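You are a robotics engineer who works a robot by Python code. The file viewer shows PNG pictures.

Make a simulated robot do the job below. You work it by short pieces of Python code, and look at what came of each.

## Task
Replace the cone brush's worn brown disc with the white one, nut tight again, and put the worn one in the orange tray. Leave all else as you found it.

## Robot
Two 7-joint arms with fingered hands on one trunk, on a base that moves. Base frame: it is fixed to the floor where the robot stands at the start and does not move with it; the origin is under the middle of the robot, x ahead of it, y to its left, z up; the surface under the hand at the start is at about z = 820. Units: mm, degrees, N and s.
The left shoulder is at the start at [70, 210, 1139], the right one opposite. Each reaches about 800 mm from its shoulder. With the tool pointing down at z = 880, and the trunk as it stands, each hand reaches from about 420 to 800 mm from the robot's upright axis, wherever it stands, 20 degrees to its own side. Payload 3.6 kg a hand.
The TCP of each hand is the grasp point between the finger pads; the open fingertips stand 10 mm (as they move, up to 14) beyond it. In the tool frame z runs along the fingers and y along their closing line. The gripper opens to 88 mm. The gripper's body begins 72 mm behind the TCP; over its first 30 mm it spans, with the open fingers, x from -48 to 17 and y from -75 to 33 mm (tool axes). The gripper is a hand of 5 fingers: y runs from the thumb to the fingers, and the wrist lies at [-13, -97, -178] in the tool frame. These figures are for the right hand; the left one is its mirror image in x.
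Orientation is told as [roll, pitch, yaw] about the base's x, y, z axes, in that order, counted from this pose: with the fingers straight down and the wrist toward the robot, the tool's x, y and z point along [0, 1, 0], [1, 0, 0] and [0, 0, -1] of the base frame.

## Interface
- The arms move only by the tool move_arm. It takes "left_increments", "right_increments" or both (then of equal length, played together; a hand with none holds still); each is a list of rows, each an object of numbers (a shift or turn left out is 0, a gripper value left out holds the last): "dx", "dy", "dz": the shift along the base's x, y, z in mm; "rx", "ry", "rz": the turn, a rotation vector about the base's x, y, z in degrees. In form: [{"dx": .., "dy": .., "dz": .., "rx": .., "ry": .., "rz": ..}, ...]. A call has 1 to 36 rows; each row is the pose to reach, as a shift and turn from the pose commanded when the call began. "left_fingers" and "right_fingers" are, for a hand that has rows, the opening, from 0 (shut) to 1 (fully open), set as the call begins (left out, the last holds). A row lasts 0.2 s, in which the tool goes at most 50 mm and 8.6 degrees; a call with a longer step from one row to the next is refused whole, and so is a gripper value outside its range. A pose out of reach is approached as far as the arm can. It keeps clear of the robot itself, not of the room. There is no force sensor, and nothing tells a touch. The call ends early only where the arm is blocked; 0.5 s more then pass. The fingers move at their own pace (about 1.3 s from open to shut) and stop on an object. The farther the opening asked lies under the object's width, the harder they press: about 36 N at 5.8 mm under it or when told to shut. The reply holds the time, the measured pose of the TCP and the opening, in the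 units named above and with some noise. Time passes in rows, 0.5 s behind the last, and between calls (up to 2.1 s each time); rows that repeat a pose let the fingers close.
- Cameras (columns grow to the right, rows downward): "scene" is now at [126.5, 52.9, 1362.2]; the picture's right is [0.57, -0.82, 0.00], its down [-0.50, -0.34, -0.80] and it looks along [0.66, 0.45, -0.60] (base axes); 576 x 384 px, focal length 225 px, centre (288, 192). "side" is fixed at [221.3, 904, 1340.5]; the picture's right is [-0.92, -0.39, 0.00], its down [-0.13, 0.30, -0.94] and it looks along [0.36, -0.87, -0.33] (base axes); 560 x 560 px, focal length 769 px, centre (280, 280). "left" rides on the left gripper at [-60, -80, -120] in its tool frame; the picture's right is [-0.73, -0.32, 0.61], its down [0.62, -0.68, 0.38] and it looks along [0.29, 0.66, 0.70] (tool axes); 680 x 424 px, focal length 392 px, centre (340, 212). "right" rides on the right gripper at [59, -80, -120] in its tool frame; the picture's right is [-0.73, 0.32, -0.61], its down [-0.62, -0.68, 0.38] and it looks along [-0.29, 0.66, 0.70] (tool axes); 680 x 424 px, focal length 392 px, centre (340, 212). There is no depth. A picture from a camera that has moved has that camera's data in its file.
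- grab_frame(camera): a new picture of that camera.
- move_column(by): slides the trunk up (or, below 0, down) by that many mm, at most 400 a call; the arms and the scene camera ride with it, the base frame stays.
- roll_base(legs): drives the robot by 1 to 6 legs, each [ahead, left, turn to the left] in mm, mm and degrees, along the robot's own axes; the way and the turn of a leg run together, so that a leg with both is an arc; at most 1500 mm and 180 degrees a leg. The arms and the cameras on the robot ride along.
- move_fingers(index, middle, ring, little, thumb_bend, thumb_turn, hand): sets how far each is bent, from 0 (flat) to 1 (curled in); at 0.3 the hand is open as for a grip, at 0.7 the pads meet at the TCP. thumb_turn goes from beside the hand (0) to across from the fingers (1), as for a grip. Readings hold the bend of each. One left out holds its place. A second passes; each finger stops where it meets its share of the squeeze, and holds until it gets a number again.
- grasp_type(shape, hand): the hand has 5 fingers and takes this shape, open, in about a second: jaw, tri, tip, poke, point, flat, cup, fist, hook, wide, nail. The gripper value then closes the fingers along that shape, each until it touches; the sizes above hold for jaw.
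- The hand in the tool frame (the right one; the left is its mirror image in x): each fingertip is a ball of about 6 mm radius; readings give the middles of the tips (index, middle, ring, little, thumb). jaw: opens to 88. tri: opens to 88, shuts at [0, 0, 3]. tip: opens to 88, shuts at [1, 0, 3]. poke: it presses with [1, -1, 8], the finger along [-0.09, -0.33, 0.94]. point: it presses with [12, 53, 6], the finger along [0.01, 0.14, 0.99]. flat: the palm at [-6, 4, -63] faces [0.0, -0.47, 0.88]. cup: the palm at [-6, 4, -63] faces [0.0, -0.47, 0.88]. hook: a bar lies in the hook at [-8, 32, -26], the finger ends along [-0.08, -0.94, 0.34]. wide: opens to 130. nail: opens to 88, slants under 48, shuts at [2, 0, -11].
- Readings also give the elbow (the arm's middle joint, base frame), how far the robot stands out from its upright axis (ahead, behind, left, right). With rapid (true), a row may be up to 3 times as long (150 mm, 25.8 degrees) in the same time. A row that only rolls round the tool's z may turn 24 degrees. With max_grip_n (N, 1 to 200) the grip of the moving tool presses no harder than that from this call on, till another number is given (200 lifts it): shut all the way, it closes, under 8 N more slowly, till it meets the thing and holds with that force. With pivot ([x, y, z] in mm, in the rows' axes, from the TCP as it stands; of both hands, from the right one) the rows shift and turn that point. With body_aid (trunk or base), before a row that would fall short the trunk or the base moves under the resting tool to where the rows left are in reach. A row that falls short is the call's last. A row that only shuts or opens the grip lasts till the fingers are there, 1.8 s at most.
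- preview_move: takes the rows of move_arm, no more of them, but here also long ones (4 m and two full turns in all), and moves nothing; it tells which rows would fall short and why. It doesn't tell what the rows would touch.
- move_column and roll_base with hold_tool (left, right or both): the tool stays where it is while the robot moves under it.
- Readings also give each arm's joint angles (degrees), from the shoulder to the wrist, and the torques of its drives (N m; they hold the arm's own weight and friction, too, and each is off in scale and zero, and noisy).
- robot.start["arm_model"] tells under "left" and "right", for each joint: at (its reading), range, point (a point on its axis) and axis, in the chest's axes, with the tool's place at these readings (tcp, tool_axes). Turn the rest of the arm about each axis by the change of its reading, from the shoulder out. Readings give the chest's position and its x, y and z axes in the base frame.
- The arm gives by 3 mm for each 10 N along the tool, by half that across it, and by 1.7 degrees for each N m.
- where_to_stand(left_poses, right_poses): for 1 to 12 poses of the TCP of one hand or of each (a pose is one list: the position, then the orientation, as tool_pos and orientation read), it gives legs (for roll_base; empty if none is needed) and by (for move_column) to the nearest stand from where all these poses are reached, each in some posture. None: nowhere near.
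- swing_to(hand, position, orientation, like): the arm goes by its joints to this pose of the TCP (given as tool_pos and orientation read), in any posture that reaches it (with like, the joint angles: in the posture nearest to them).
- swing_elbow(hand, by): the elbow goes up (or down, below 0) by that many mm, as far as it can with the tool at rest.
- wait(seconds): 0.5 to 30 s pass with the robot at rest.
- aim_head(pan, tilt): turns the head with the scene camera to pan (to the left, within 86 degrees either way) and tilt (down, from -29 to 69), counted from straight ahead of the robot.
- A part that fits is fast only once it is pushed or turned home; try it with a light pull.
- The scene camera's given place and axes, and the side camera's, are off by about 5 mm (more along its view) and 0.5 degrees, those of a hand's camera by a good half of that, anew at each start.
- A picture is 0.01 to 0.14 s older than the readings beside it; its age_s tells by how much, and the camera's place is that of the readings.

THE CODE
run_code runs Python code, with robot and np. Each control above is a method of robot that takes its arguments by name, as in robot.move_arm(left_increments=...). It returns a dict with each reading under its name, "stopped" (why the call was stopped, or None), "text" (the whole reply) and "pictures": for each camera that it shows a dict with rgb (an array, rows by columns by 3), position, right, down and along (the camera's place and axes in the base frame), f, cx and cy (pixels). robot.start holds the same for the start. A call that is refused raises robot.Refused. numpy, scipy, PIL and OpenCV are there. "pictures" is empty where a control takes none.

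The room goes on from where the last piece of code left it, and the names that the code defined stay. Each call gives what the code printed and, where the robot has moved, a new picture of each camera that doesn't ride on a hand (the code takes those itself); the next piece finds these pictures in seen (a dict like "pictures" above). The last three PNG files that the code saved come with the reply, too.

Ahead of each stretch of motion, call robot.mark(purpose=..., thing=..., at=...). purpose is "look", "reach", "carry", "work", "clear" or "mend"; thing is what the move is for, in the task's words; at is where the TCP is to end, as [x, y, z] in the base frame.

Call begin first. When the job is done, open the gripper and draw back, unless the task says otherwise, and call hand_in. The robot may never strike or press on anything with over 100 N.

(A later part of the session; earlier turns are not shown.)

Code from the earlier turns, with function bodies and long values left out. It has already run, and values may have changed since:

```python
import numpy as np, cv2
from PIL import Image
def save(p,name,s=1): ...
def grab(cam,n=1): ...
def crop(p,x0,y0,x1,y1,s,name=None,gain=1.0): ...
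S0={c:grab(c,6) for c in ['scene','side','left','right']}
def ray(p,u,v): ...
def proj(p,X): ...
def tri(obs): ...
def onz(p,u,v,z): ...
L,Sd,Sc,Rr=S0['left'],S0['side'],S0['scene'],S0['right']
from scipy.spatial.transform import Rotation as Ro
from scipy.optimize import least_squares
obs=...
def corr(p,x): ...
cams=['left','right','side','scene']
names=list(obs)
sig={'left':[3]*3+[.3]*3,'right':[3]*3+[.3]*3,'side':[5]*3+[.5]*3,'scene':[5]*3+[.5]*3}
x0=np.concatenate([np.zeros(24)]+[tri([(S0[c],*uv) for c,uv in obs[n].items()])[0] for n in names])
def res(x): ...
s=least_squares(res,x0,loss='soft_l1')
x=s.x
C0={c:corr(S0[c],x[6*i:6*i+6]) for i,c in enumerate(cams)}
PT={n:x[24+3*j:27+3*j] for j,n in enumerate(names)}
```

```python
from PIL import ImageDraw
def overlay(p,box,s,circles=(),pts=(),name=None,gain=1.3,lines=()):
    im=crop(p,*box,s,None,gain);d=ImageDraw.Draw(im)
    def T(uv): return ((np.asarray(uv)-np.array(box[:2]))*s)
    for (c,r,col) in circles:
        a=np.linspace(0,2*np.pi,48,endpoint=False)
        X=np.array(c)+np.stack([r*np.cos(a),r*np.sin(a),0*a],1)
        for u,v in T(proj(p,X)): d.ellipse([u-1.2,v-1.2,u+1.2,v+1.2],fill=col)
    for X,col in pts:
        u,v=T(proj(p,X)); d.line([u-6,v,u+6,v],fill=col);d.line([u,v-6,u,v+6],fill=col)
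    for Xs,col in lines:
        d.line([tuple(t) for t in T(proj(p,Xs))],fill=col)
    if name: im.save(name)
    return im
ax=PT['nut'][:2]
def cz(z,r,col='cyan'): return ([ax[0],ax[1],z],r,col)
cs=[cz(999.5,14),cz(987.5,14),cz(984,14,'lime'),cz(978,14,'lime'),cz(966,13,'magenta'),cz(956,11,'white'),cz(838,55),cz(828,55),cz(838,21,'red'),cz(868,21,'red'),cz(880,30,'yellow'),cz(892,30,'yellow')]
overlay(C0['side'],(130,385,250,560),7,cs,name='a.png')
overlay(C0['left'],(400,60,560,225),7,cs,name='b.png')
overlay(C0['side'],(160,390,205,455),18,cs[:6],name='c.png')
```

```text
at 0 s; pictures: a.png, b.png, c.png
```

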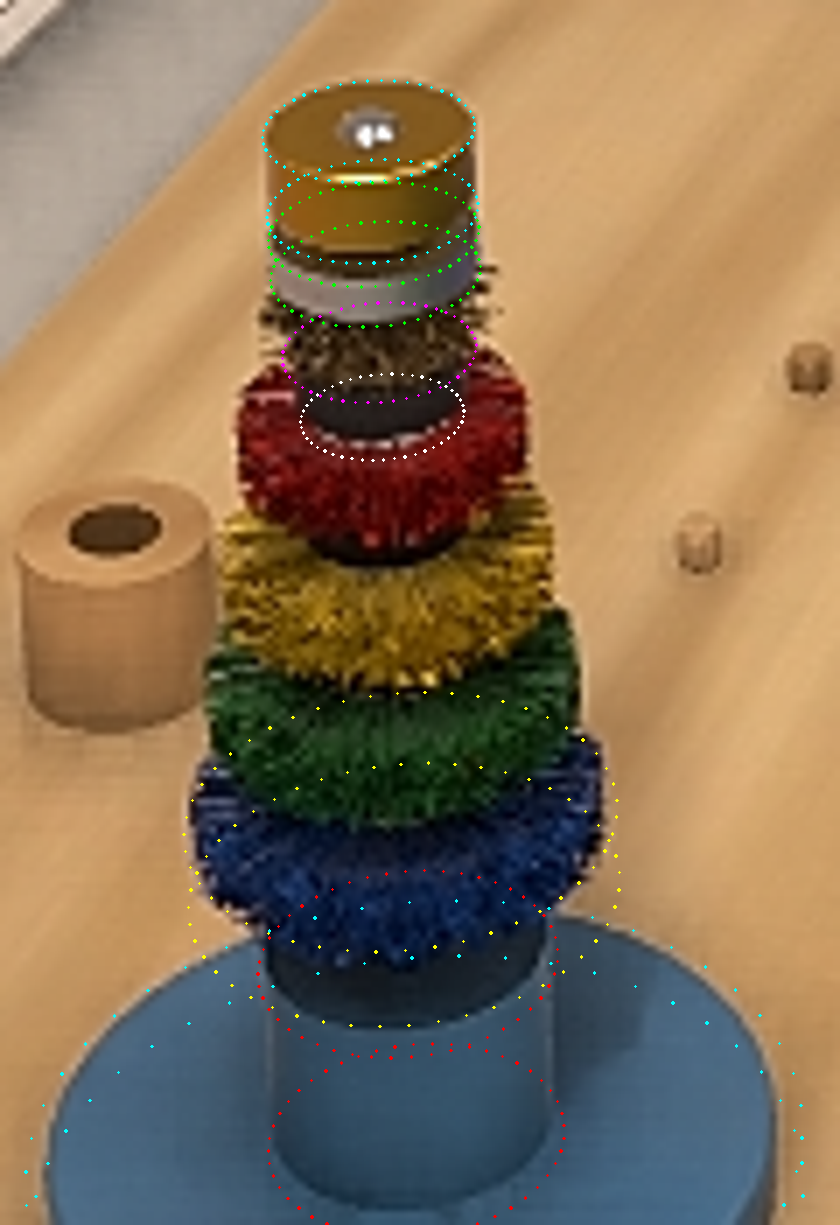

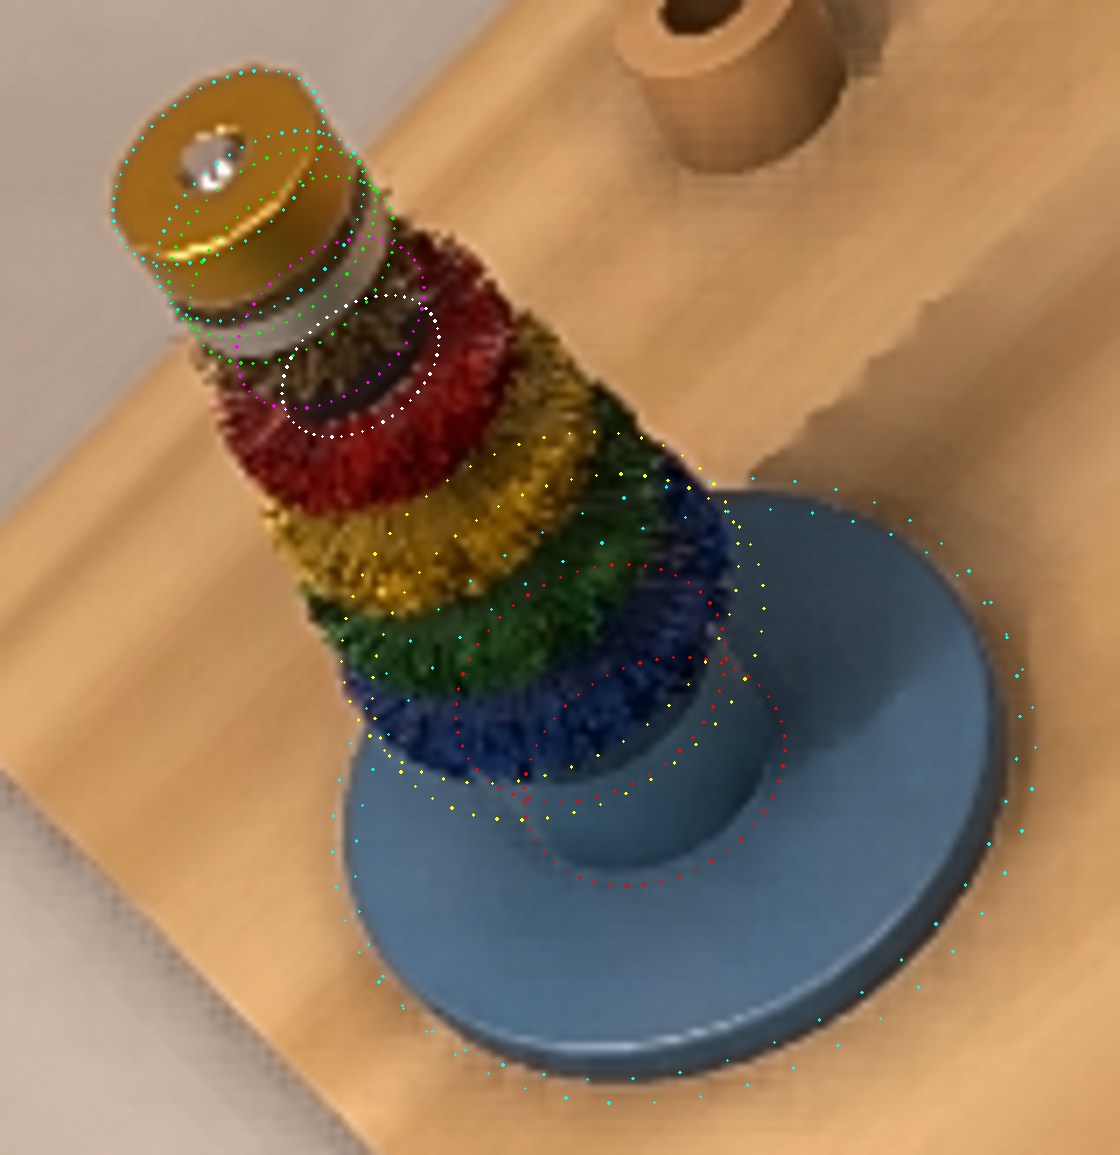

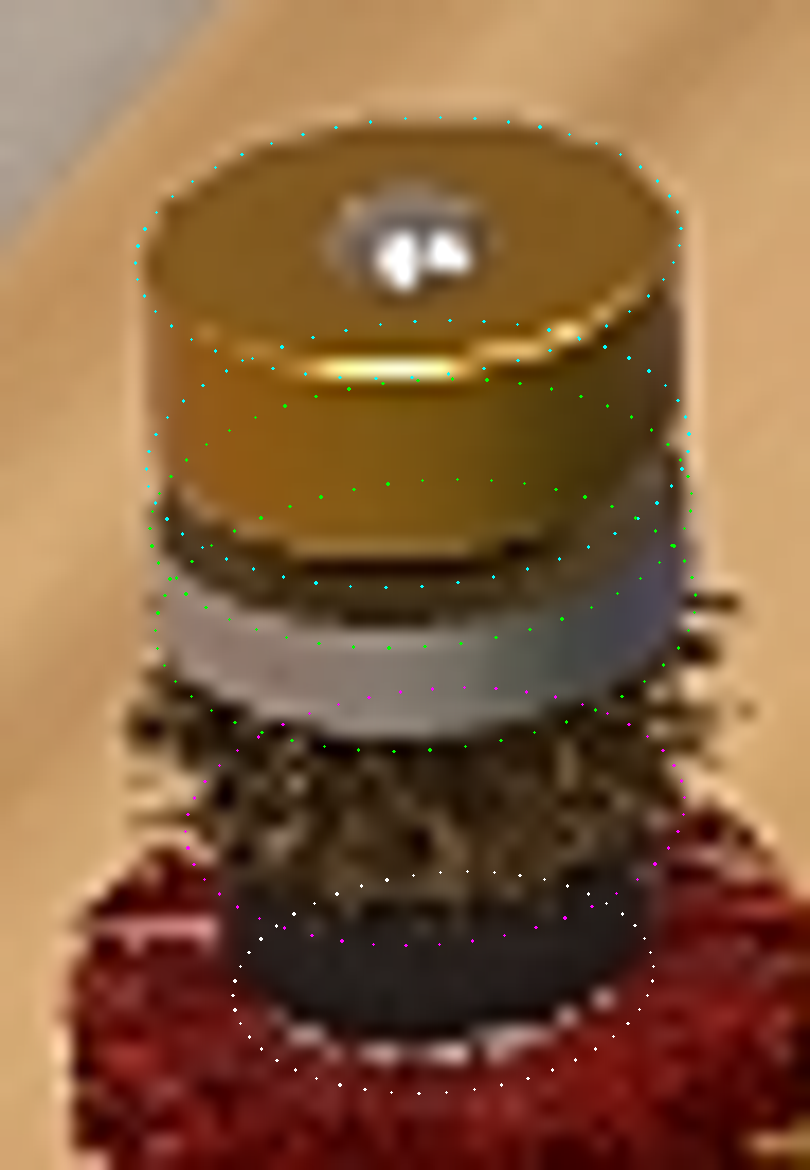

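```python
AM=robot.start['arm_model']
R0=np.array([[0,1,0],[1,0,0],[0,0,-1]],float).T
def Rt(rpy): return Ro.from_euler('xyz',rpy,degrees=True).as_matrix()@R0
def rpy_of(R): return Ro.from_matrix(R@R0.T).as_euler('xyz',degrees=True)
def fk(h,q,full=False):
    m=AM[h];R=np.eye(3);t=np.zeros(3);pts=[];axs=[]
    for i in range(7):
        a=np.array(m['axis'][i]);a=a/np.linalg.norm(a);p=np.array(m['point'][i])
        pts.append(R@p+t);axs.append(R@a)
        th=np.radians(q[i]-m['at'][i]);K=np.array([[0,-a[2],a[1]],[a[2],0,-a[0]],[-a[1],a[0],0]])
        Ri=np.eye(3)+np.sin(th)*K+(1-np.cos(th))*K@K
        t=R@(p-Ri@p)+t;R=R@Ri
    P_=R@np.array(m['tcp'])+t;Rr_=R@np.array(m['tool_axes']).T
    return (P_,Rr_,np.array(pts),np.array(axs)) if full else (P_,Rr_)
def ik(h,p,R,q0,it=60):
    rg=np.array(AM[h]['range']);q=np.array(q0,float);mid=rg.mean(1);half=(rg[:,1]-rg[:,0])/2
    for k in range(it):
        P_,Rc,pts,axs=fk(h,q,True)
        e=np.concatenate([(p-P_)/200,Ro.from_matrix(R@Rc.T).as_rotvec()])
        J=np.concatenate([np.cross(axs,P_-pts).T/200,axs.T])
        w=np.ones(7)
        for _ in range(3):
            Jw=J*w;Jp=Jw.T@np.linalg.inv(Jw@Jw.T+1e-3*np.eye(6))
            g=-((q-mid)/half)**5*0.1*(k<it-15)
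            dq=(Jp@e+(np.eye(7)-Jp@Jw)@g)*w
            bad=((q>=rg[:,1]-.01)&(dq>0))|((q<=rg[:,0]+.01)&(dq<0))
            if not bad.any():break
            w[bad]=0
        dq=np.degrees(dq);dq*=min(1,15/max(abs(dq).max(),1e-9))
        q=np.clip(q+dq,rg[:,0],rg[:,1])
    P_,Rc=fk(h,q)
    return q,np.linalg.norm(p-P_),np.degrees(Ro.from_matrix(R@Rc.T).magnitude())
def tochest(base,X,R):
    Rz=Ro.from_euler('z',base[2],degrees=True).as_matrix()
    return Rz.T@(np.array(X)-np.array([base[0],base[1],base[3]])),Rz.T@R
def yawrange(h,base,X,y0):
    out=[]
    for sg in(-1,1):
        q=AM[h]['at'];last=None
        for y in range(y0,y0+sg*200,sg*10):
            q,e,a=ik(h,*tochest(base,X,Rt([0,0,y])),q,40)
            if e>1 or a>.5:break
            last=y
        out.append(last)
    return out
for base in [(0,0,0,1139),(50,250,7,1139),(50,250,7,1239),(50,250,7,1339),(50,350,7,1239),(50,180,7,1239),(50,450,7,1239)]:
    print(base,'R',yawrange('right',base,[547,351.5,997],40),'L',yawrange('left',base,[547,351.5,997],-20))
```

```text
(0, 0, 0, 1139) R [None, None] L [-90, 80]
(50, 250, 7, 1139) R [-60, 140] L [-70, -20]
(50, 250, 7, 1239) R [-60, 150] L [None, None]
(50, 250, 7, 1339) R [-60, 150] L [-150, 100]
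(50, 350, 7, 1239) R [-90, 160] L [None, None]
(50, 180, 7, 1239) R [-40, 140] L [-140, 100]
(50, 450, 7, 1239) R [-100, 160] L [None, None]
at 0 s; pictures: none, as the robot has not moved
```

```python
c=C0['scene']
print('leg foot',onz(c,541/2.4,758/2.4,0).round(),'shelf feet',onz(c,385/2.4,485/2.4,0).round(),onz(c,110/2.4,660/2.4,0).round())
print('leg top',[onz(c,478/2.4,570/2.4,z).round() for z in(790,)])
print('edge',[onz(C0['left'],u,v,820).round() for u,v in [(420,415),(679,203)]],onz(c,169,219,820).round())
print('lower shelf corner',tri([(C0['left'],500,400),(c,552/2.4,730/2.4)]))
def holdR(psi,th,hand='left'):
    z=np.array([np.cos(np.radians(psi))*np.cos(np.radians(th)),np.sin(np.radians(psi))*np.cos(np.radians(th)),-np.sin(np.radians(th))])
    y=np.array([-np.sin(np.radians(psi)),np.cos(np.radians(psi)),0])*(1 if hand=='left' else -1)
    return np.stack([np.cross(y,z),y,z],1)
Rh=holdR(-70,33);print(Rh.round(2),rpy_of(Rh))
w=robot.where_to_stand(left_poses=[[547,351,856,*rpy_of(Rh)],[547,351,975,0,0,-30],[835,500,838,0,-15,0]],right_poses=[[547,351,997,0,0,y] for y in(-30,10,50,90,130)]+[[530,73,837,0,0,30]])
print(w['text'])
def best(h,base,X,R,seeds):
    out=[]
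    for s_ in seeds:
        q,e,a=ik(h,*tochest(base,X,R),s_,80);out.append((e+a*3,q))
    e,q=min(out,key=lambda t:round(t[0],1));return round(e,1),q.round()
sl=[AM['left']['at'],[40,40,-30,90,60,-30,0]];sr=[AM['right']['at'],[40,40,-30,90,60,-30,0]]
for base in [(70,270,0,1139),(70,270,0,1200),(70,320,0,1139),(50,300,-10,1139)]:
    print(base,'yaw',yawrange('right',base,[547,351.5,997],40))
    print('  hold',best('left',base,[547,351,856],Rh,sl),'brown',best('left',base,[547,351,975],Rt([0,0,-30]),sl))
    print('  tray',best('left',base,[835,500,838],Rt([0,-15,0]),sl),'white',best('right',base,[530,73,837],Rt([0,0,20]),sr))
```

```text
leg foot [427. 691.   0.] shelf feet [ 793. 1966.    0.] [ -77. 1876.    0.]
leg top [array([379., 579., 790.])]
edge [array([374., 570., 820.]), array([411., 257., 820.])] [361. 705. 820.]
lower shelf corner (array([474.2, 678.1,  79. ]), [5.7, 5.7])
[[-0.19  0.94  0.29]
 [ 0.51  0.34 -0.79]
 [-0.84  0.   -0.54]] [-57.   0.  20.]
legs: [[150.0, 225.0, 0.0]]
by: 0.0
(70, 270, 0, 1139) yaw [-50, 140]
  hold (np.float64(0.0), array([ 11.,  44., -39., 124.,  10., -42., 104.])) brown (np.float64(0.0), array([-52., 143.,  48., 123.,  70., -38.,  66.]))
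  tray (np.float64(0.0), array([ 60.,  18., -44.,  42.,  30., -39.,  20.])) white (np.float64(0.0), array([ 71.,  65., -94., 124.,  41., -52.,  55.]))
(70, 270, 0, 1200) yaw [-50, 150]
  hold (np.float64(0.0), array([  7.,  41., -42., 115.,   2., -32., 106.])) brown (np.float64(0.0), array([-60., 146.,  45., 122.,  53., -36.,  78.]))
  tray (np.float64(0.0), array([ 62.,  10., -44.,  20.,  36., -25.,  10.])) white (np.float64(0.0), array([ 62.,  62., -94., 118.,  31., -47.,  58.]))
(70, 320, 0, 1139) yaw [-70, 140]
  hold (np.float64(0.0), array([ 11.,  32., -40., 123.,   5., -48.,  99.])) brown (np.float64(0.0), array([-63., 147.,  63., 119.,  68., -49.,  68.]))
  tray (np.float64(0.0), array([ 61.,  14., -48.,  42.,  25., -41.,  28.])) white (np.float64(0.0), array([ 70.,  73., -92., 122.,  47., -46.,  46.]))
(50, 300, -10, 1139) yaw [-40, 120]
  hold (np.float64(0.0), array([  7.,  50., -36., 127.,   1., -44., 118.])) brown (np.float64(0.0), array([-47., 137.,  42., 125.,  67., -40.,  71.]))
  tray (np.float64(0.0), array([ 54.,  28., -39.,  51.,  26., -43.,  26.])) white (np.float64(0.0), array([ 74.,  52., -94., 111.,  50., -49.,  42.]))
at 0 s; pictures: scene, side
```

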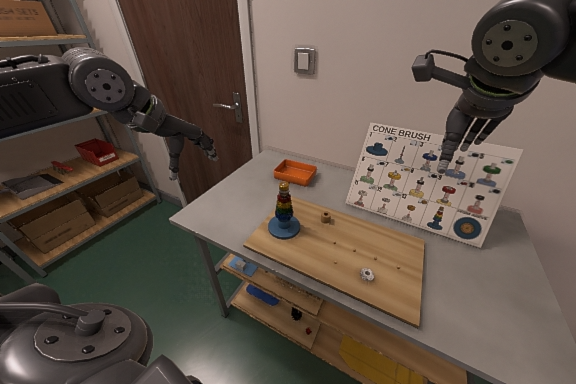

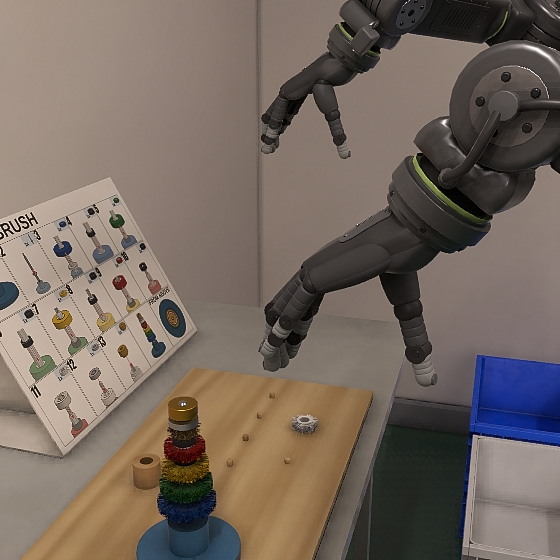

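```python
for b in [(70,250),(90,250),(100,230),(110,250),(90,290)]:
    def sh(p): return [p[0]-b[0],p[1]-b[1],*p[2:]]
    out=[]
    for nm,lp,rp in [('hold+nut',[[547,351,856,*rpy_of(Rh)]],[[547,351,997,0,0,y] for y in(-30,10,50,90,130)]),('brown+white',[[547,351,975,0,0,-30],[547,351,1030,0,0,-30]],[[530,73,837,0,0,30]]),('tray',[[835,500,838,0,-15,0]],None),('tray25',[[835,500,838,0,-25,0]],None)]:
        kw={'left_poses':[sh(p) for p in lp]}
        if rp: kw['right_poses']=[sh(p) for p in rp]
        w=robot.where_to_stand(**kw);out.append((nm,w['text'].replace('\n',' ')))
    print(b,out)
```

```text
(70, 250) [('hold+nut', 'legs: [[75.0, 0.0, 0.0]] by: 0.0'), ('brown+white', 'legs: [] by: 0.0'), ('tray', 'legs: [[150.0, 0.0, 0.0]] by: 0.0'), ('tray25', 'legs: [[75.0, 0.0, 0.0]] by: -100.0')]
(90, 250) [('hold+nut', 'legs: [[75.0, 0.0, 0.0]] by: 0.0'), ('brown+white', 'legs: [] by: 0.0'), ('tray', 'legs: [[75.0, 0.0, 0.0]] by: -100.0'), ('tray25', 'legs: [[75.0, 0.0, 0.0]] by: 0.0')]
(100, 230) [('hold+nut', 'legs: [[0.0, 0.0, 15.0]] by: 0.0'), ('brown+white', 'legs: [] by: 0.0'), ('tray', 'legs: [[75.0, 0.0, 0.0]] by: 0.0'), ('tray25', 'legs: [[75.0, 0.0, 0.0]] by: 0.0')]
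(110, 250) [('hold+nut', 'legs: [[0.0, 75.0, 0.0]] by: 0.0'), ('brown+white', 'legs: [] by: 0.0'), ('tray', 'legs: [[75.0, 0.0, 0.0]] by: 0.0'), ('tray25', 'legs: [[75.0, 0.0, 0.0]] by: 0.0')]
(90, 290) [('hold+nut', 'legs: [[75.0, 0.0, 0.0]] by: 0.0'), ('brown+white', 'legs: [] by: 0.0'), ('tray', 'legs: [[75.0, 0.0, 0.0]] by: -100.0'), ('tray25', 'legs: [[75.0, 0.0, 0.0]] by: 0.0')]
at 0 s; pictures: scene, side
```

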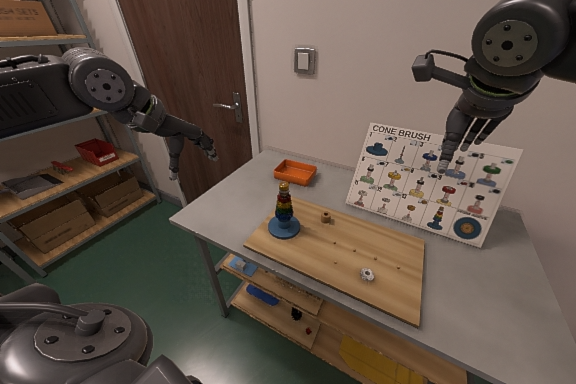

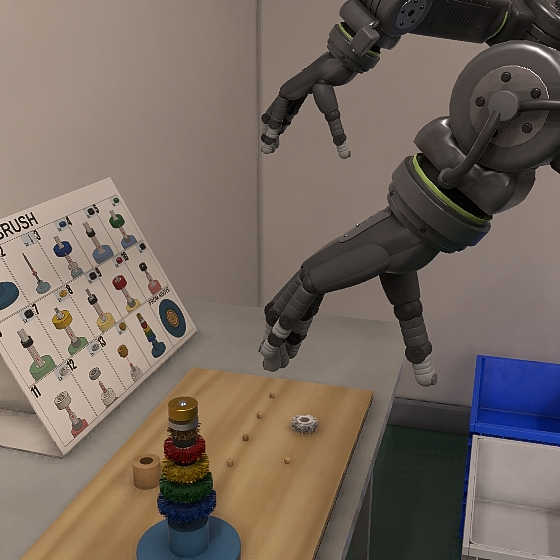

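```python
def row(p0,Ra,p1,Rb):
    d=np.array(p1,float)-np.array(p0,float);rv=Ro.from_matrix(Rb@Ra.T).as_rotvec(degrees=True)
    return dict(dx=float(d[0]),dy=float(d[1]),dz=float(d[2]),rx=float(rv[0]),ry=float(rv[1]),rz=float(rv[2]))
CMD={'left':(np.array([357.2,443,1120.2]),Rt([0,0,0])),'right':(np.array([551,24.9,1188.6]),Rt([0,0,0]))}
def prev(h,poses):
    r=robot.preview_move(**{h+'_increments':[row(*CMD[h],p,R) for p,R in poses]});return r['text']
b=np.array([120,245,0])
print(prev('left',[(np.array([520,430,900])-b,Rh),(np.array([547,351,856])-b,Rh),(np.array([500,430,1000])-b,Rh),(np.array([547,351,1050])-b,Rt([0,0,-30])),(np.array([547,351,975])-b,Rt([0,0,-30])),(np.array([700,450,1000])-b,Rt([0,0,0])),(np.array([835,500,838])-b,Rt([0,-10,0]))]))
print(prev('right',[(np.array([547,351,997])-b,Rt([0,0,y])) for y in (0,-20,-40,-60,-20,20,60,100,120,140,160)]))
```

```text
left hand would fall short: row 3, 4 (row 3: joint 4 at its end (1 is at the shoulder); short by 102.0 mm and 0.0 degrees; another posture of the arm reaches the last pose; with body_aid the robot looks for a place from which the rows are in reach)
left fingertips at the last pose, as now bent (base frame): [[762.0, 249.0, 845.0], [763.0, 263.0, 845.0], [762.0, 277.0, 847.0], [758.0, 290.0, 863.0], [664.0, 254.0, 829.0]]
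right hand would fall short: row 4, 5 (row 4: the arm would meet the robot's body; short by 0.0 mm and 19.0 degrees; the last pose is in reach with the trunk moved by 50.0 mm; with body_aid the robot looks for a place from which the rows are in reach)
right fingertips at the last pose, as now bent (base frame): [[379.0, 117.0, 996.0], [383.0, 130.0, 995.0], [387.0, 143.0, 998.0], [394.0, 155.0, 1014.0], [473.0, 88.0, 997.0]]
at 0 s; pictures: scene, side
```

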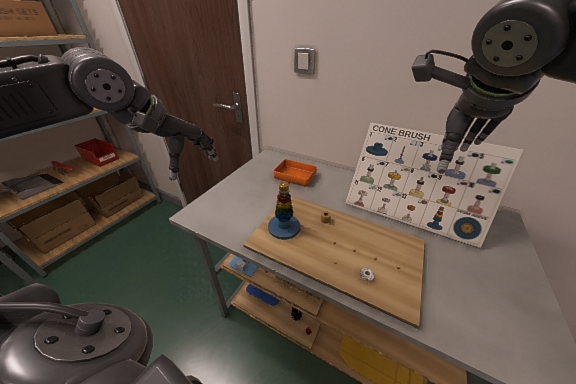

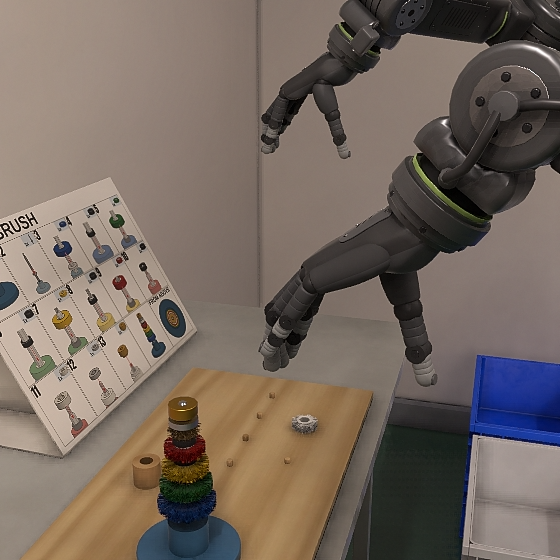

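```python
Rh=holdR(-80,33)
for b in [np.array([90,245,0]),np.array([90,245,60]),np.array([100,220,50])]:
  print(b)
  print(prev('left',[(np.array([530,440,910])-b,Rh),(np.array([547,351,856])-b,Rh),(np.array([530,440,910])-b,Rh),(np.array([560,430,1020])-b,Rt([-10,0,-30])),(np.array([547,351,1030])-b,Rt([0,0,-40])),(np.array([547,351,975])-b,Rt([0,0,-40])),(np.array([547,351,1030])-b,Rt([0,0,-40])),(np.array([700,450,1000])-b,Rt([0,0,0])),(np.array([835,500,838])-b,Rt([0,-12,0]))]).split('\n')[0])
  print(prev('right',[(np.array([547,351,997])-b,Rt([0,0,y])) for y in (0,-20,-30,-40,-20,20,60,100,120,130,140,150,100,50,0,-30)]).split('\n')[0])
```

```text
[ 90 245   0]
every row is in reach
every row is in reach
[ 90 245  60]
every row is in reach
every row is in reach
[100 220  50]
every row is in reach
right hand would fall short: row 4 (row 4: the arm would meet the robot's body; short by 0.0 mm and 4.0 degrees; another posture of the arm reaches the last pose; with body_aid the robot looks for a place from which the rows are in reach)
at 0 s; pictures: scene, side
```

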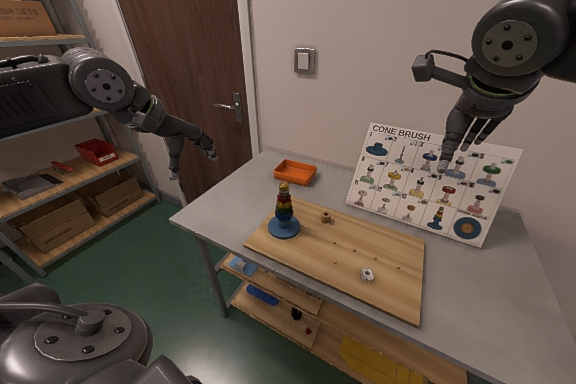

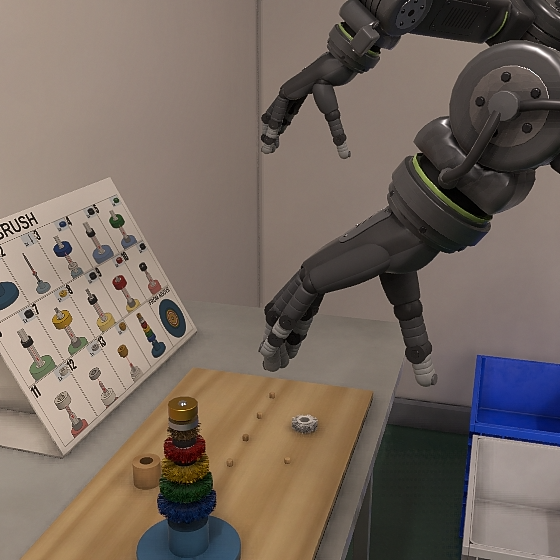

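```python
robot.mark(purpose='reach',thing='cone brush',at=[641,275,1189])
r=robot.roll_base(legs=[[92,250,0]]);print(r['stopped'])
r=robot.aim_head(pan=10,tilt=42)
r=robot.grasp_type(shape='tri',hand='left')
r=robot.grasp_type(shape='tri',hand='right');print(r['text'])
S1={c:grab(c,4) for c in ['scene','side','left','right']}
save(S1['left'],'a.png',1.5);save(S1['right'],'b.png',1.5)
```

```text
None
t: 5.7
left_tool_pos: [447.6, 690.4, 1120.3]
left_orientation: [-0.1, 0.2, 0.0]
left_opening: 86.4
left_shape: tri
left_bend: [0.31, 0.3, 0.95, 0.96, 0.3, 0.97]
left_fingertips: [[-7.7, 48.9, 2.4], [7.5, 49.9, 2.9], [20.1, -6.6, -46.2], [31.1, -7.1, -51.6], [0.2, -49.1, 1.3]]
left_joint angles: [49.7, 123.0, -34.2, 120.6, 111.5, -59.2, 11.0]
left_joint torques: [-0.14, 7.32, 5.54, -2.66, 0.02, 0.42, -0.13]
left_elbow: [61.4, 721.2, 1255.8]
right_tool_pos: [643.6, 272.0, 1187.4]
right_orientation: [-0.1, 0.1, -0.1]
right_opening: 86.5
right_shape: tri
right_bend: [0.31, 0.3, 0.92, 0.93, 0.3, 0.97]
right_fingertips: [[7.6, 48.7, 2.5], [-6.9, 50.1, 3.7], [-20.7, -5.5, -41.4], [-29.9, -7.4, -47.3], [0.2, -50.6, 1.0]]
right_joint angles: [127.4, 11.7, -99.4, 79.5, 92.1, -80.9, 67.6]
right_joint torques: [10.62, 0.93, 6.43, -4.05, -0.47, 0.2, -0.09]
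right_elbow: [408.8, 4.0, 1321.5]
trunk travel left (down, up): [-675.0, 265.0]
robot x, y, heading: [89.5, 246.9, 0.1]
stands out: [616.0, 267.0, 547.0, 310.0]
chest position: [92.0, 248.5, 1138.2]
chest axes: [[1.0, -0.0001, -0.0018], [0.0001, 1.0, -0.0015], [0.0018, 0.0015, 1.0]]
head pan, tilt: [10.1, 42.1]
at 6 s; pictures: scene, side, a.png, b.png
```

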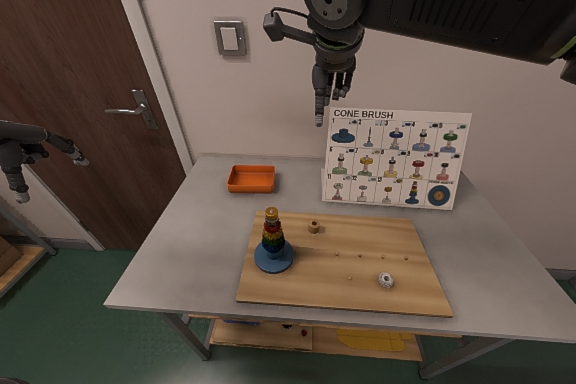

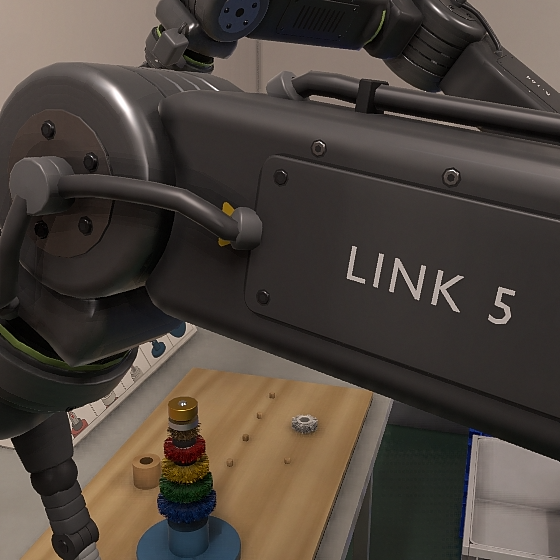

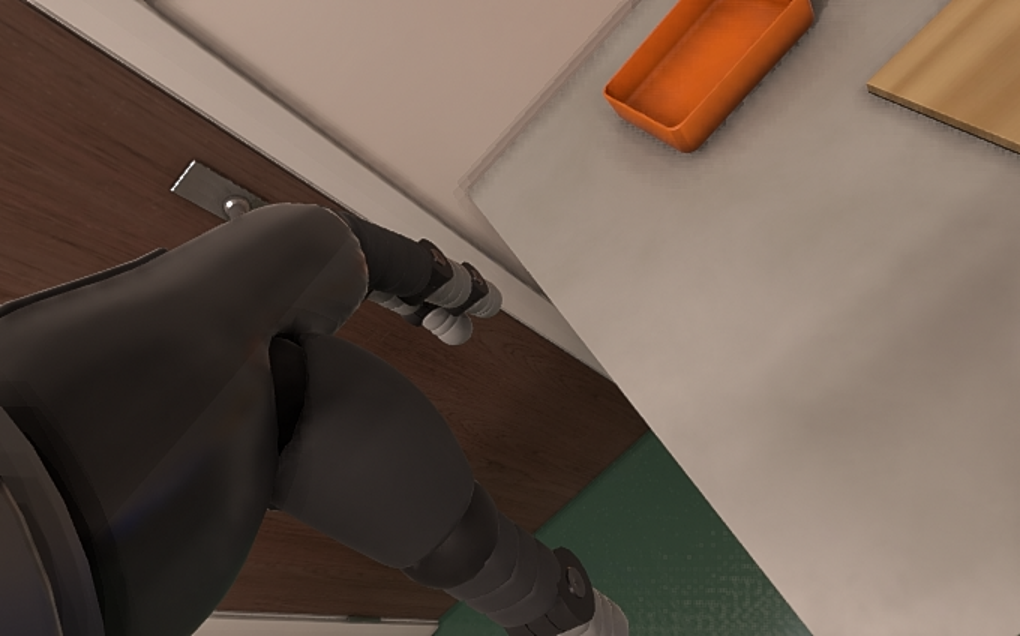

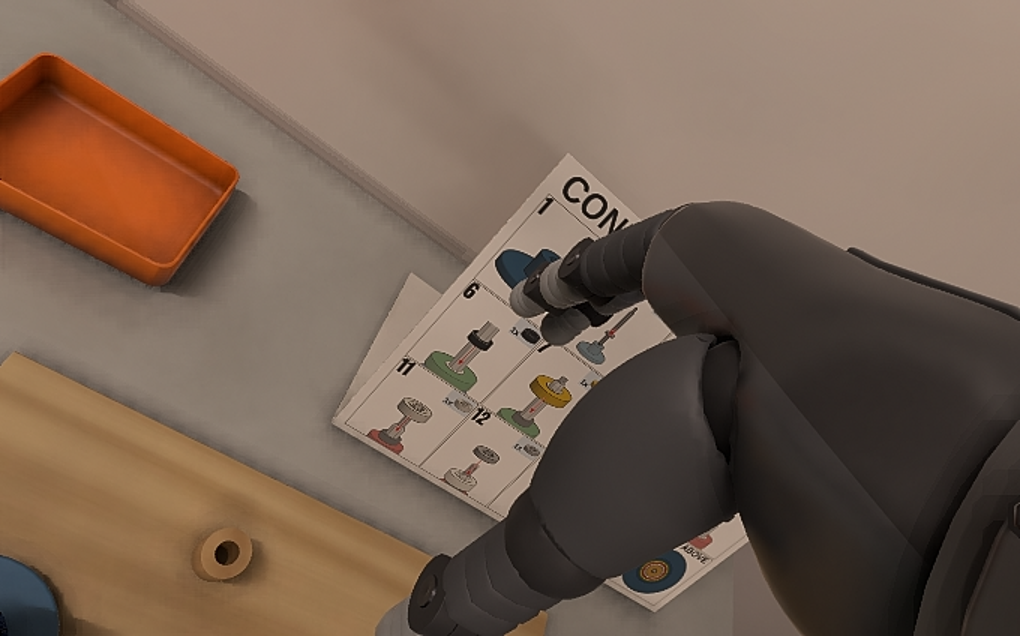

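```python
from scipy.interpolate import PchipInterpolator
LAST=r
for h in CMD: CMD[h]=(np.array(r[h+'_tool_pos'],float),Rt([0,0,0]))
def path(h,wps,n=None,v=40,w=7.5,ease=True):
    p0,Ra=CMD[h];Ps=[p0]+[np.array(p,float) for p,_ in wps];Rs=[Ra]+[R for _,R in wps]
    rv=[Ro.from_matrix(R@Ra.T).as_rotvec(degrees=True) for R in Rs]
    Y=np.hstack([np.array(Ps),np.array(rv)])
    d=np.maximum(np.linalg.norm(np.diff(Y[:,:3],axis=0),axis=1)/v,np.linalg.norm(np.diff(Y[:,3:],axis=0),axis=1)/w)+1e-6
    s=np.concatenate([[0],np.cumsum(d)]);f=PchipInterpolator(s,Y)
    m=int(np.ceil(s[-1]*1.08+(1.5 if ease else 0))) if n is None else n
    m=max(m,1)
    wt=np.ones(m)
    if ease and m>=4: wt[0]=.5;wt[-1]=.35;wt[-2]=.75
    t=np.cumsum(wt)/wt.sum()*s[-1]
    return [(y[:3],Ro.from_rotvec(y[3:],degrees=True).as_matrix()@Ra) for y in f(t)]
def show(r,hs=('left','right')):
    for h in hs:
        print(h,'pos',r[h+'_tool_pos'],'cmd',CMD[h][0].round(1),'ori',r[h+'_orientation'],'open',r[h+'_opening'],'\n   tips',r[h+'_fingertips'][:2]+r[h+'_fingertips'][4:],'\n   q',r[h+'_joint angles'],'\n   tau',r[h+'_joint torques'])
    print('t',r['t'],'chest',r['chest position'],'stopped',r['stopped'])
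def run(left=None,right=None,lf=None,rf=None,check=True,**kw):
    global LAST
    ps={'left':left,'right':right};n=max(len(p) for p in ps.values() if p)
    a={}
    for h,p in ps.items():
        if p:
            p=list(p)+[p[-1]]*(n-len(p));ps[h]=p
            a[h+'_increments']=[row(*CMD[h],*x) for x in p]
    if check:
        t=robot.preview_move(**a)['text']
        if 'fall short' in t: print(t);raise RuntimeError('would fall short')
    if lf is not None:a['left_fingers']=lf
    if rf is not None:a['right_fingers']=rf
    r=robot.move_arm(**a,**kw);LAST=r
    for h,p in ps.items():
        if p: CMD[h]=(np.array(p[-1][0],float),p[-1][1])
    if r['stopped']: print('STOPPED',r['text'])
    return r
AX=np.array([547.2,351.5])
Rh=holdR(-80,36)
PH=np.array([*AX,859.]);preL=PH-Rh[:,2]*75
pl=path('left',[(preL-Rh[:,2]*90+[0,0,20],Rh),(preL,Rh)])
pr=path('right',[([*AX,1050],Rt([0,0,-30]))],n=len(pl))
print(len(pl),robot.preview_move(left_increments=[row(*CMD['left'],*x) for x in pl],right_increments=[row(*CMD['right'],*x) for x in pr])['text'])
robot.mark(purpose='reach',thing='cone brush stand (left hand) and nut (right hand)',at=[*map(float,AX),1050])
r=run(pl,pr,lf=0.8,rf=0.55);show(r);print(r['pictures'].keys())
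ps=[robot.grab_frame(camera='right')['pictures']['right'] for i in range(4)]
print([p['position'] for p in ps],[p['along'] for p in ps])
S2={c:grab(c,4) for c in ['side','left','right']}
save(S2['left'],'a.png',2);save(S2['right'],'b.png',2)
```

```text
13 every row is in reach
left fingertips at the last pose, as now bent (base frame): [[584.0, 413.0, 909.0], [584.0, 420.0, 897.0], [521.0, 458.0, 914.0], [518.0, 468.0, 909.0], [486.0, 400.0, 903.0]]
right fingertips at the last pose, as now bent (base frame): [[591.0, 331.0, 1050.0], [585.0, 319.0, 1049.0], [528.0, 335.0, 1094.0], [523.0, 328.0, 1099.0], [502.0, 375.0, 1051.0]]
Traceback (most recent call last):
  File "code13", line 46, in <module>
    r=run(pl,pr,lf=0.8,rf=0.55);show(r);print(r['pictures'].keys())
  File "code13", line 34, in run
    r=robot.move_arm(**a,**kw);LAST=r
Refused: row 2 steps farther than a row can; nothing moved
at 6 s; pictures: scene, side
```

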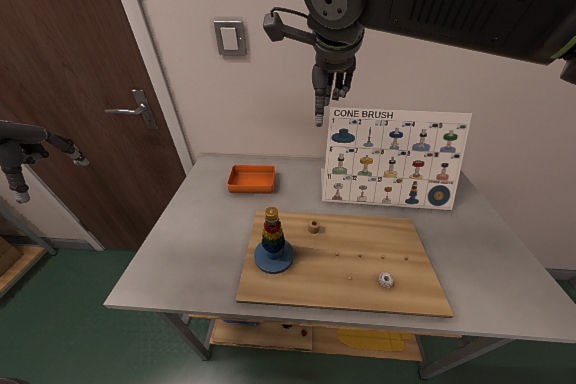

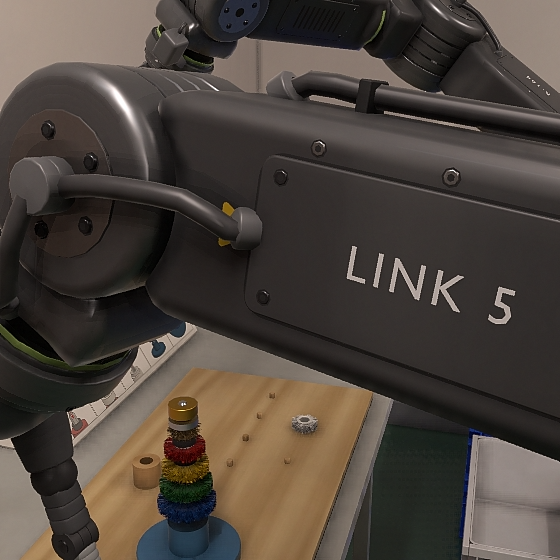

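```python
def path(h,wps,n=None,v=42,w=7.8,ease=True,start=None):
    p0,Ra=start or CMD[h];Ps=[p0]+[np.array(p,float) for p,_ in wps];Rs=[Ra]+[R for _,R in wps]
    Y=np.hstack([np.array(Ps),np.array([Ro.from_matrix(R@Ra.T).as_rotvec(degrees=True) for R in Rs])])
    def arc(Y): return np.concatenate([[0],np.cumsum(np.maximum(np.linalg.norm(np.diff(Y[:,:3],axis=0),axis=1)/v,np.linalg.norm(np.diff(Y[:,3:],axis=0),axis=1)/w)+1e-9)])
    s=arc(Y);f=PchipInterpolator(s,Y);ss=np.linspace(0,s[-1],400);a=arc(f(ss))
    m=max(1,int(np.ceil(a[-1]+(1.4 if ease and a[-1]>2 else 0)))) if n is None else n
    wt=np.ones(m)
    if ease and m>=4: wt[0]=.5;wt[-1]=.35;wt[-2]=.75
    t=np.interp(np.cumsum(wt)/wt.sum()*a[-1],a,ss)
    return [(y[:3],Ro.from_rotvec(y[3:],degrees=True).as_matrix()@Ra) for y in f(t)]
pl=path('left',[(preL-Rh[:,2]*90+[0,0,20],Rh),(preL,Rh)])
pr=path('right',[([*AX,1050],Rt([0,0,-30]))],n=len(pl))
robot.mark(purpose='reach',thing='cone brush stand (left hand) and nut (right hand)',at=[*map(float,AX),1050])
r=run(pl,pr,lf=0.8,rf=0.55);show(r);print(r['pictures'].keys())
ps=[robot.grab_frame(camera='right')['pictures']['right'] for i in range(4)]
print([p['position'] for p in ps],[p['along'] for p in ps])
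S2={c:grab(c,4) for c in ['side','left','right']}
save(S2['left'],'a.png',2);save(S2['right'],'b.png',2)
```

```text
left pos [535.7, 410.2, 903.4] cmd [536.7 411.3 903.1] ori [-53.9, 0.2, 10.1] open 70.3 
   tips [[-7.2, 40.2, 4.1], [7.1, 41.8, 3.2], [0.0, -41.6, 1.0]] 
   q [27.1, 76.7, -53.1, 131.4, 26.6, -23.0, 108.9] 
   tau [4.86, 7.98, 5.53, 3.58, -0.19, 0.4, -0.1]
right pos [545.3, 350.6, 1051.3] cmd [ 547.2  351.5 1050. ] ori [-0.4, 0.0, -29.8] open 47.2 
   tips [[6.6, 29.8, 3.0], [-7.3, 29.7, 4.1], [0.2, -30.4, 2.7]] 
   q [133.7, -11.1, -115.0, 89.9, 103.4, -80.9, 119.8] 
   tau [9.07, 6.71, 5.0, -4.49, -0.43, -0.31, -0.05]
t 9.7 chest [92.4, 248.7, 1138.0] stopped None
dict_keys([])
[array([ 506.1,  441.5, 1170.2]), array([ 506.1,  441.5, 1170.2]), array([ 506.1,  441.5, 1170.2]), array([ 506.1,  441.5, 1170.2])] [array([ 0.4244, -0.5818, -0.6938]), array([ 0.4244, -0.5818, -0.6938]), array([ 0.4244, -0.5818, -0.6938]), array([ 0.4244, -0.5818, -0.6938])]
at 10 s; pictures: scene, side, a.png, b.png
```

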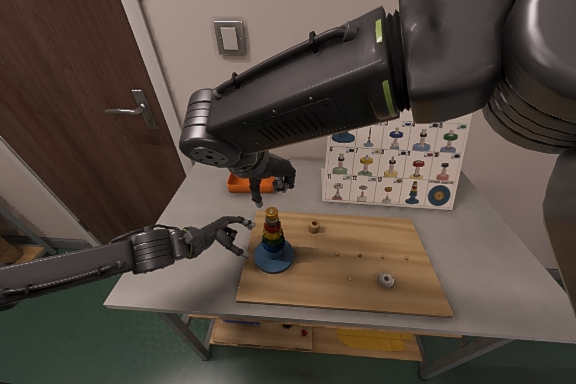

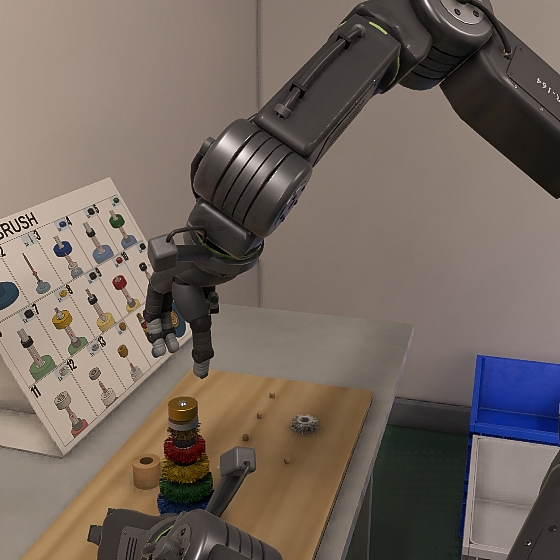

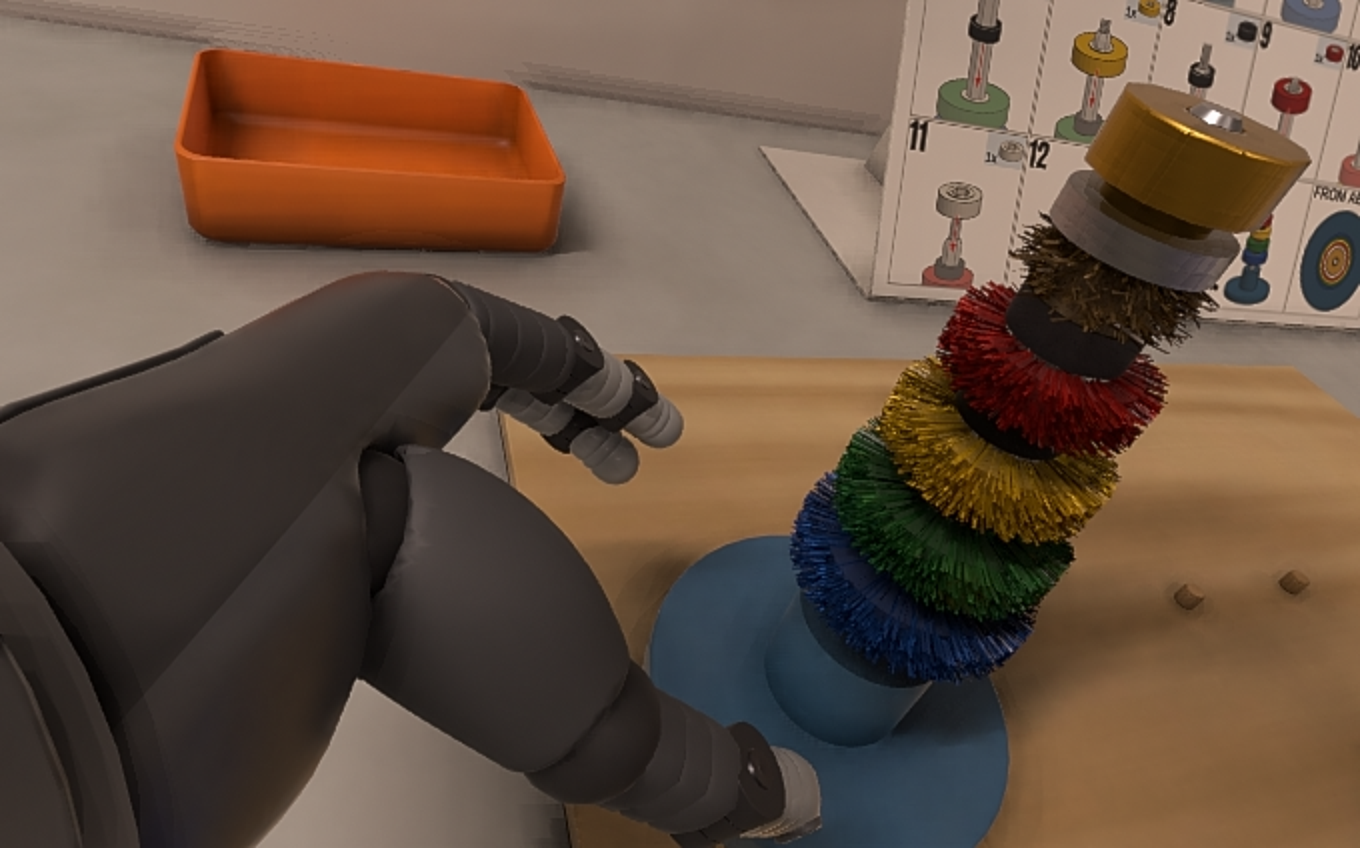

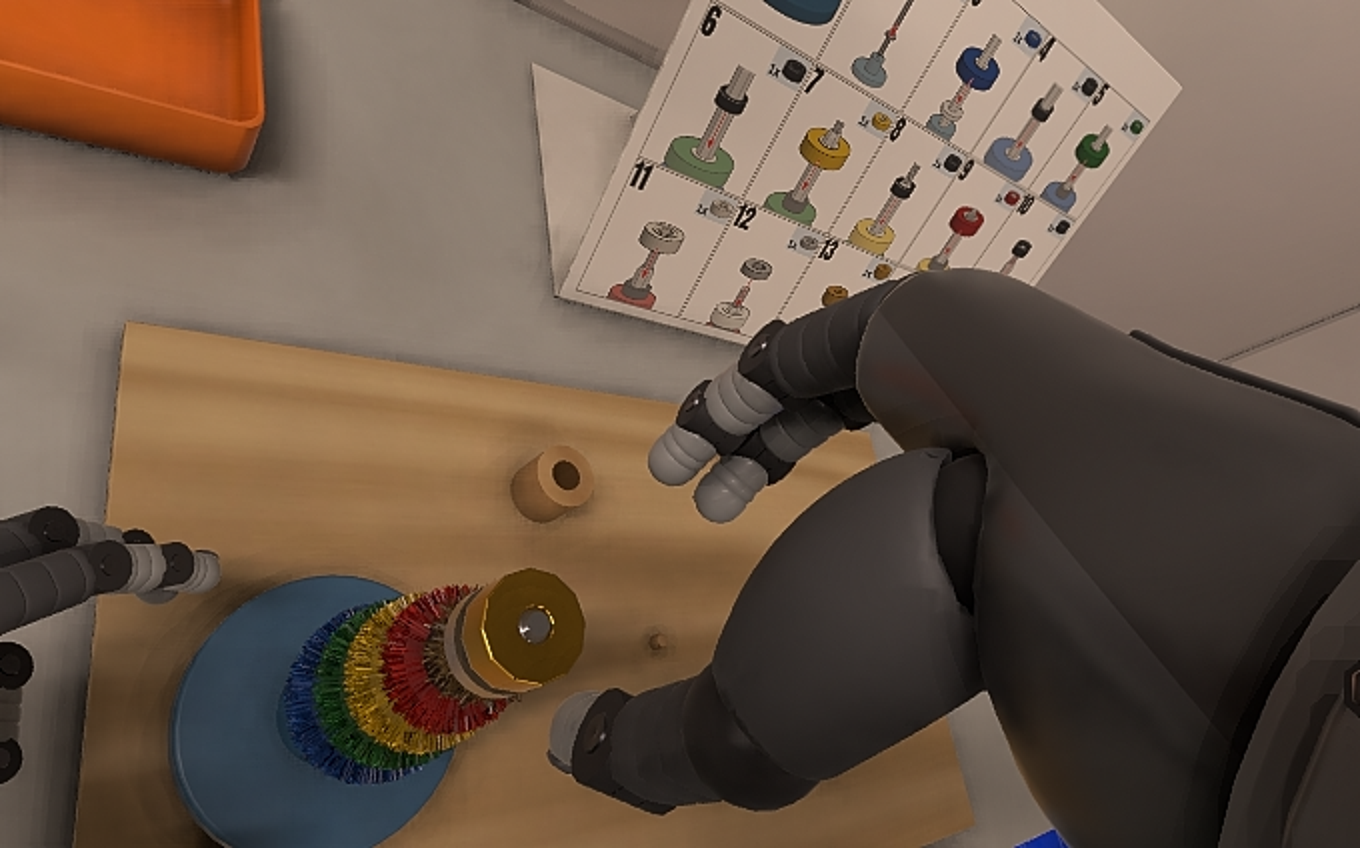

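```python
for h in('left','right'):
    print(h,S1[h]['position']-S0[h]['position'],S1[h]['along']-S0[h]['along'],S0[h]['position'],S0[h]['along'],S0[h]['right'])
crop(S2['right'],220,200,390,400,6,'a.png',1.4)
crop(S2['left'],490,20,670,200,6,'b.png',1.4)
crop(S2['left'],270,170,530,424,4.5,'c.png',1.4)
```

```text
left [ 90.2 247.3   1. ] [-0.0012 -0.001  -0.0015] [ 275.6  383.3 1240.6] [ 0.6563  0.2893 -0.6969] [-0.3242 -0.7258 -0.6066]
right [9.010e+01 2.467e+02 1.000e-01] [-0.0033 -0.0033 -0.0017] [ 472.5   84.5 1307.8] [ 0.6576 -0.2894 -0.6956] [ 0.3238 -0.7251  0.6077]
at 10 s; pictures: a.png, b.png, c.png
```

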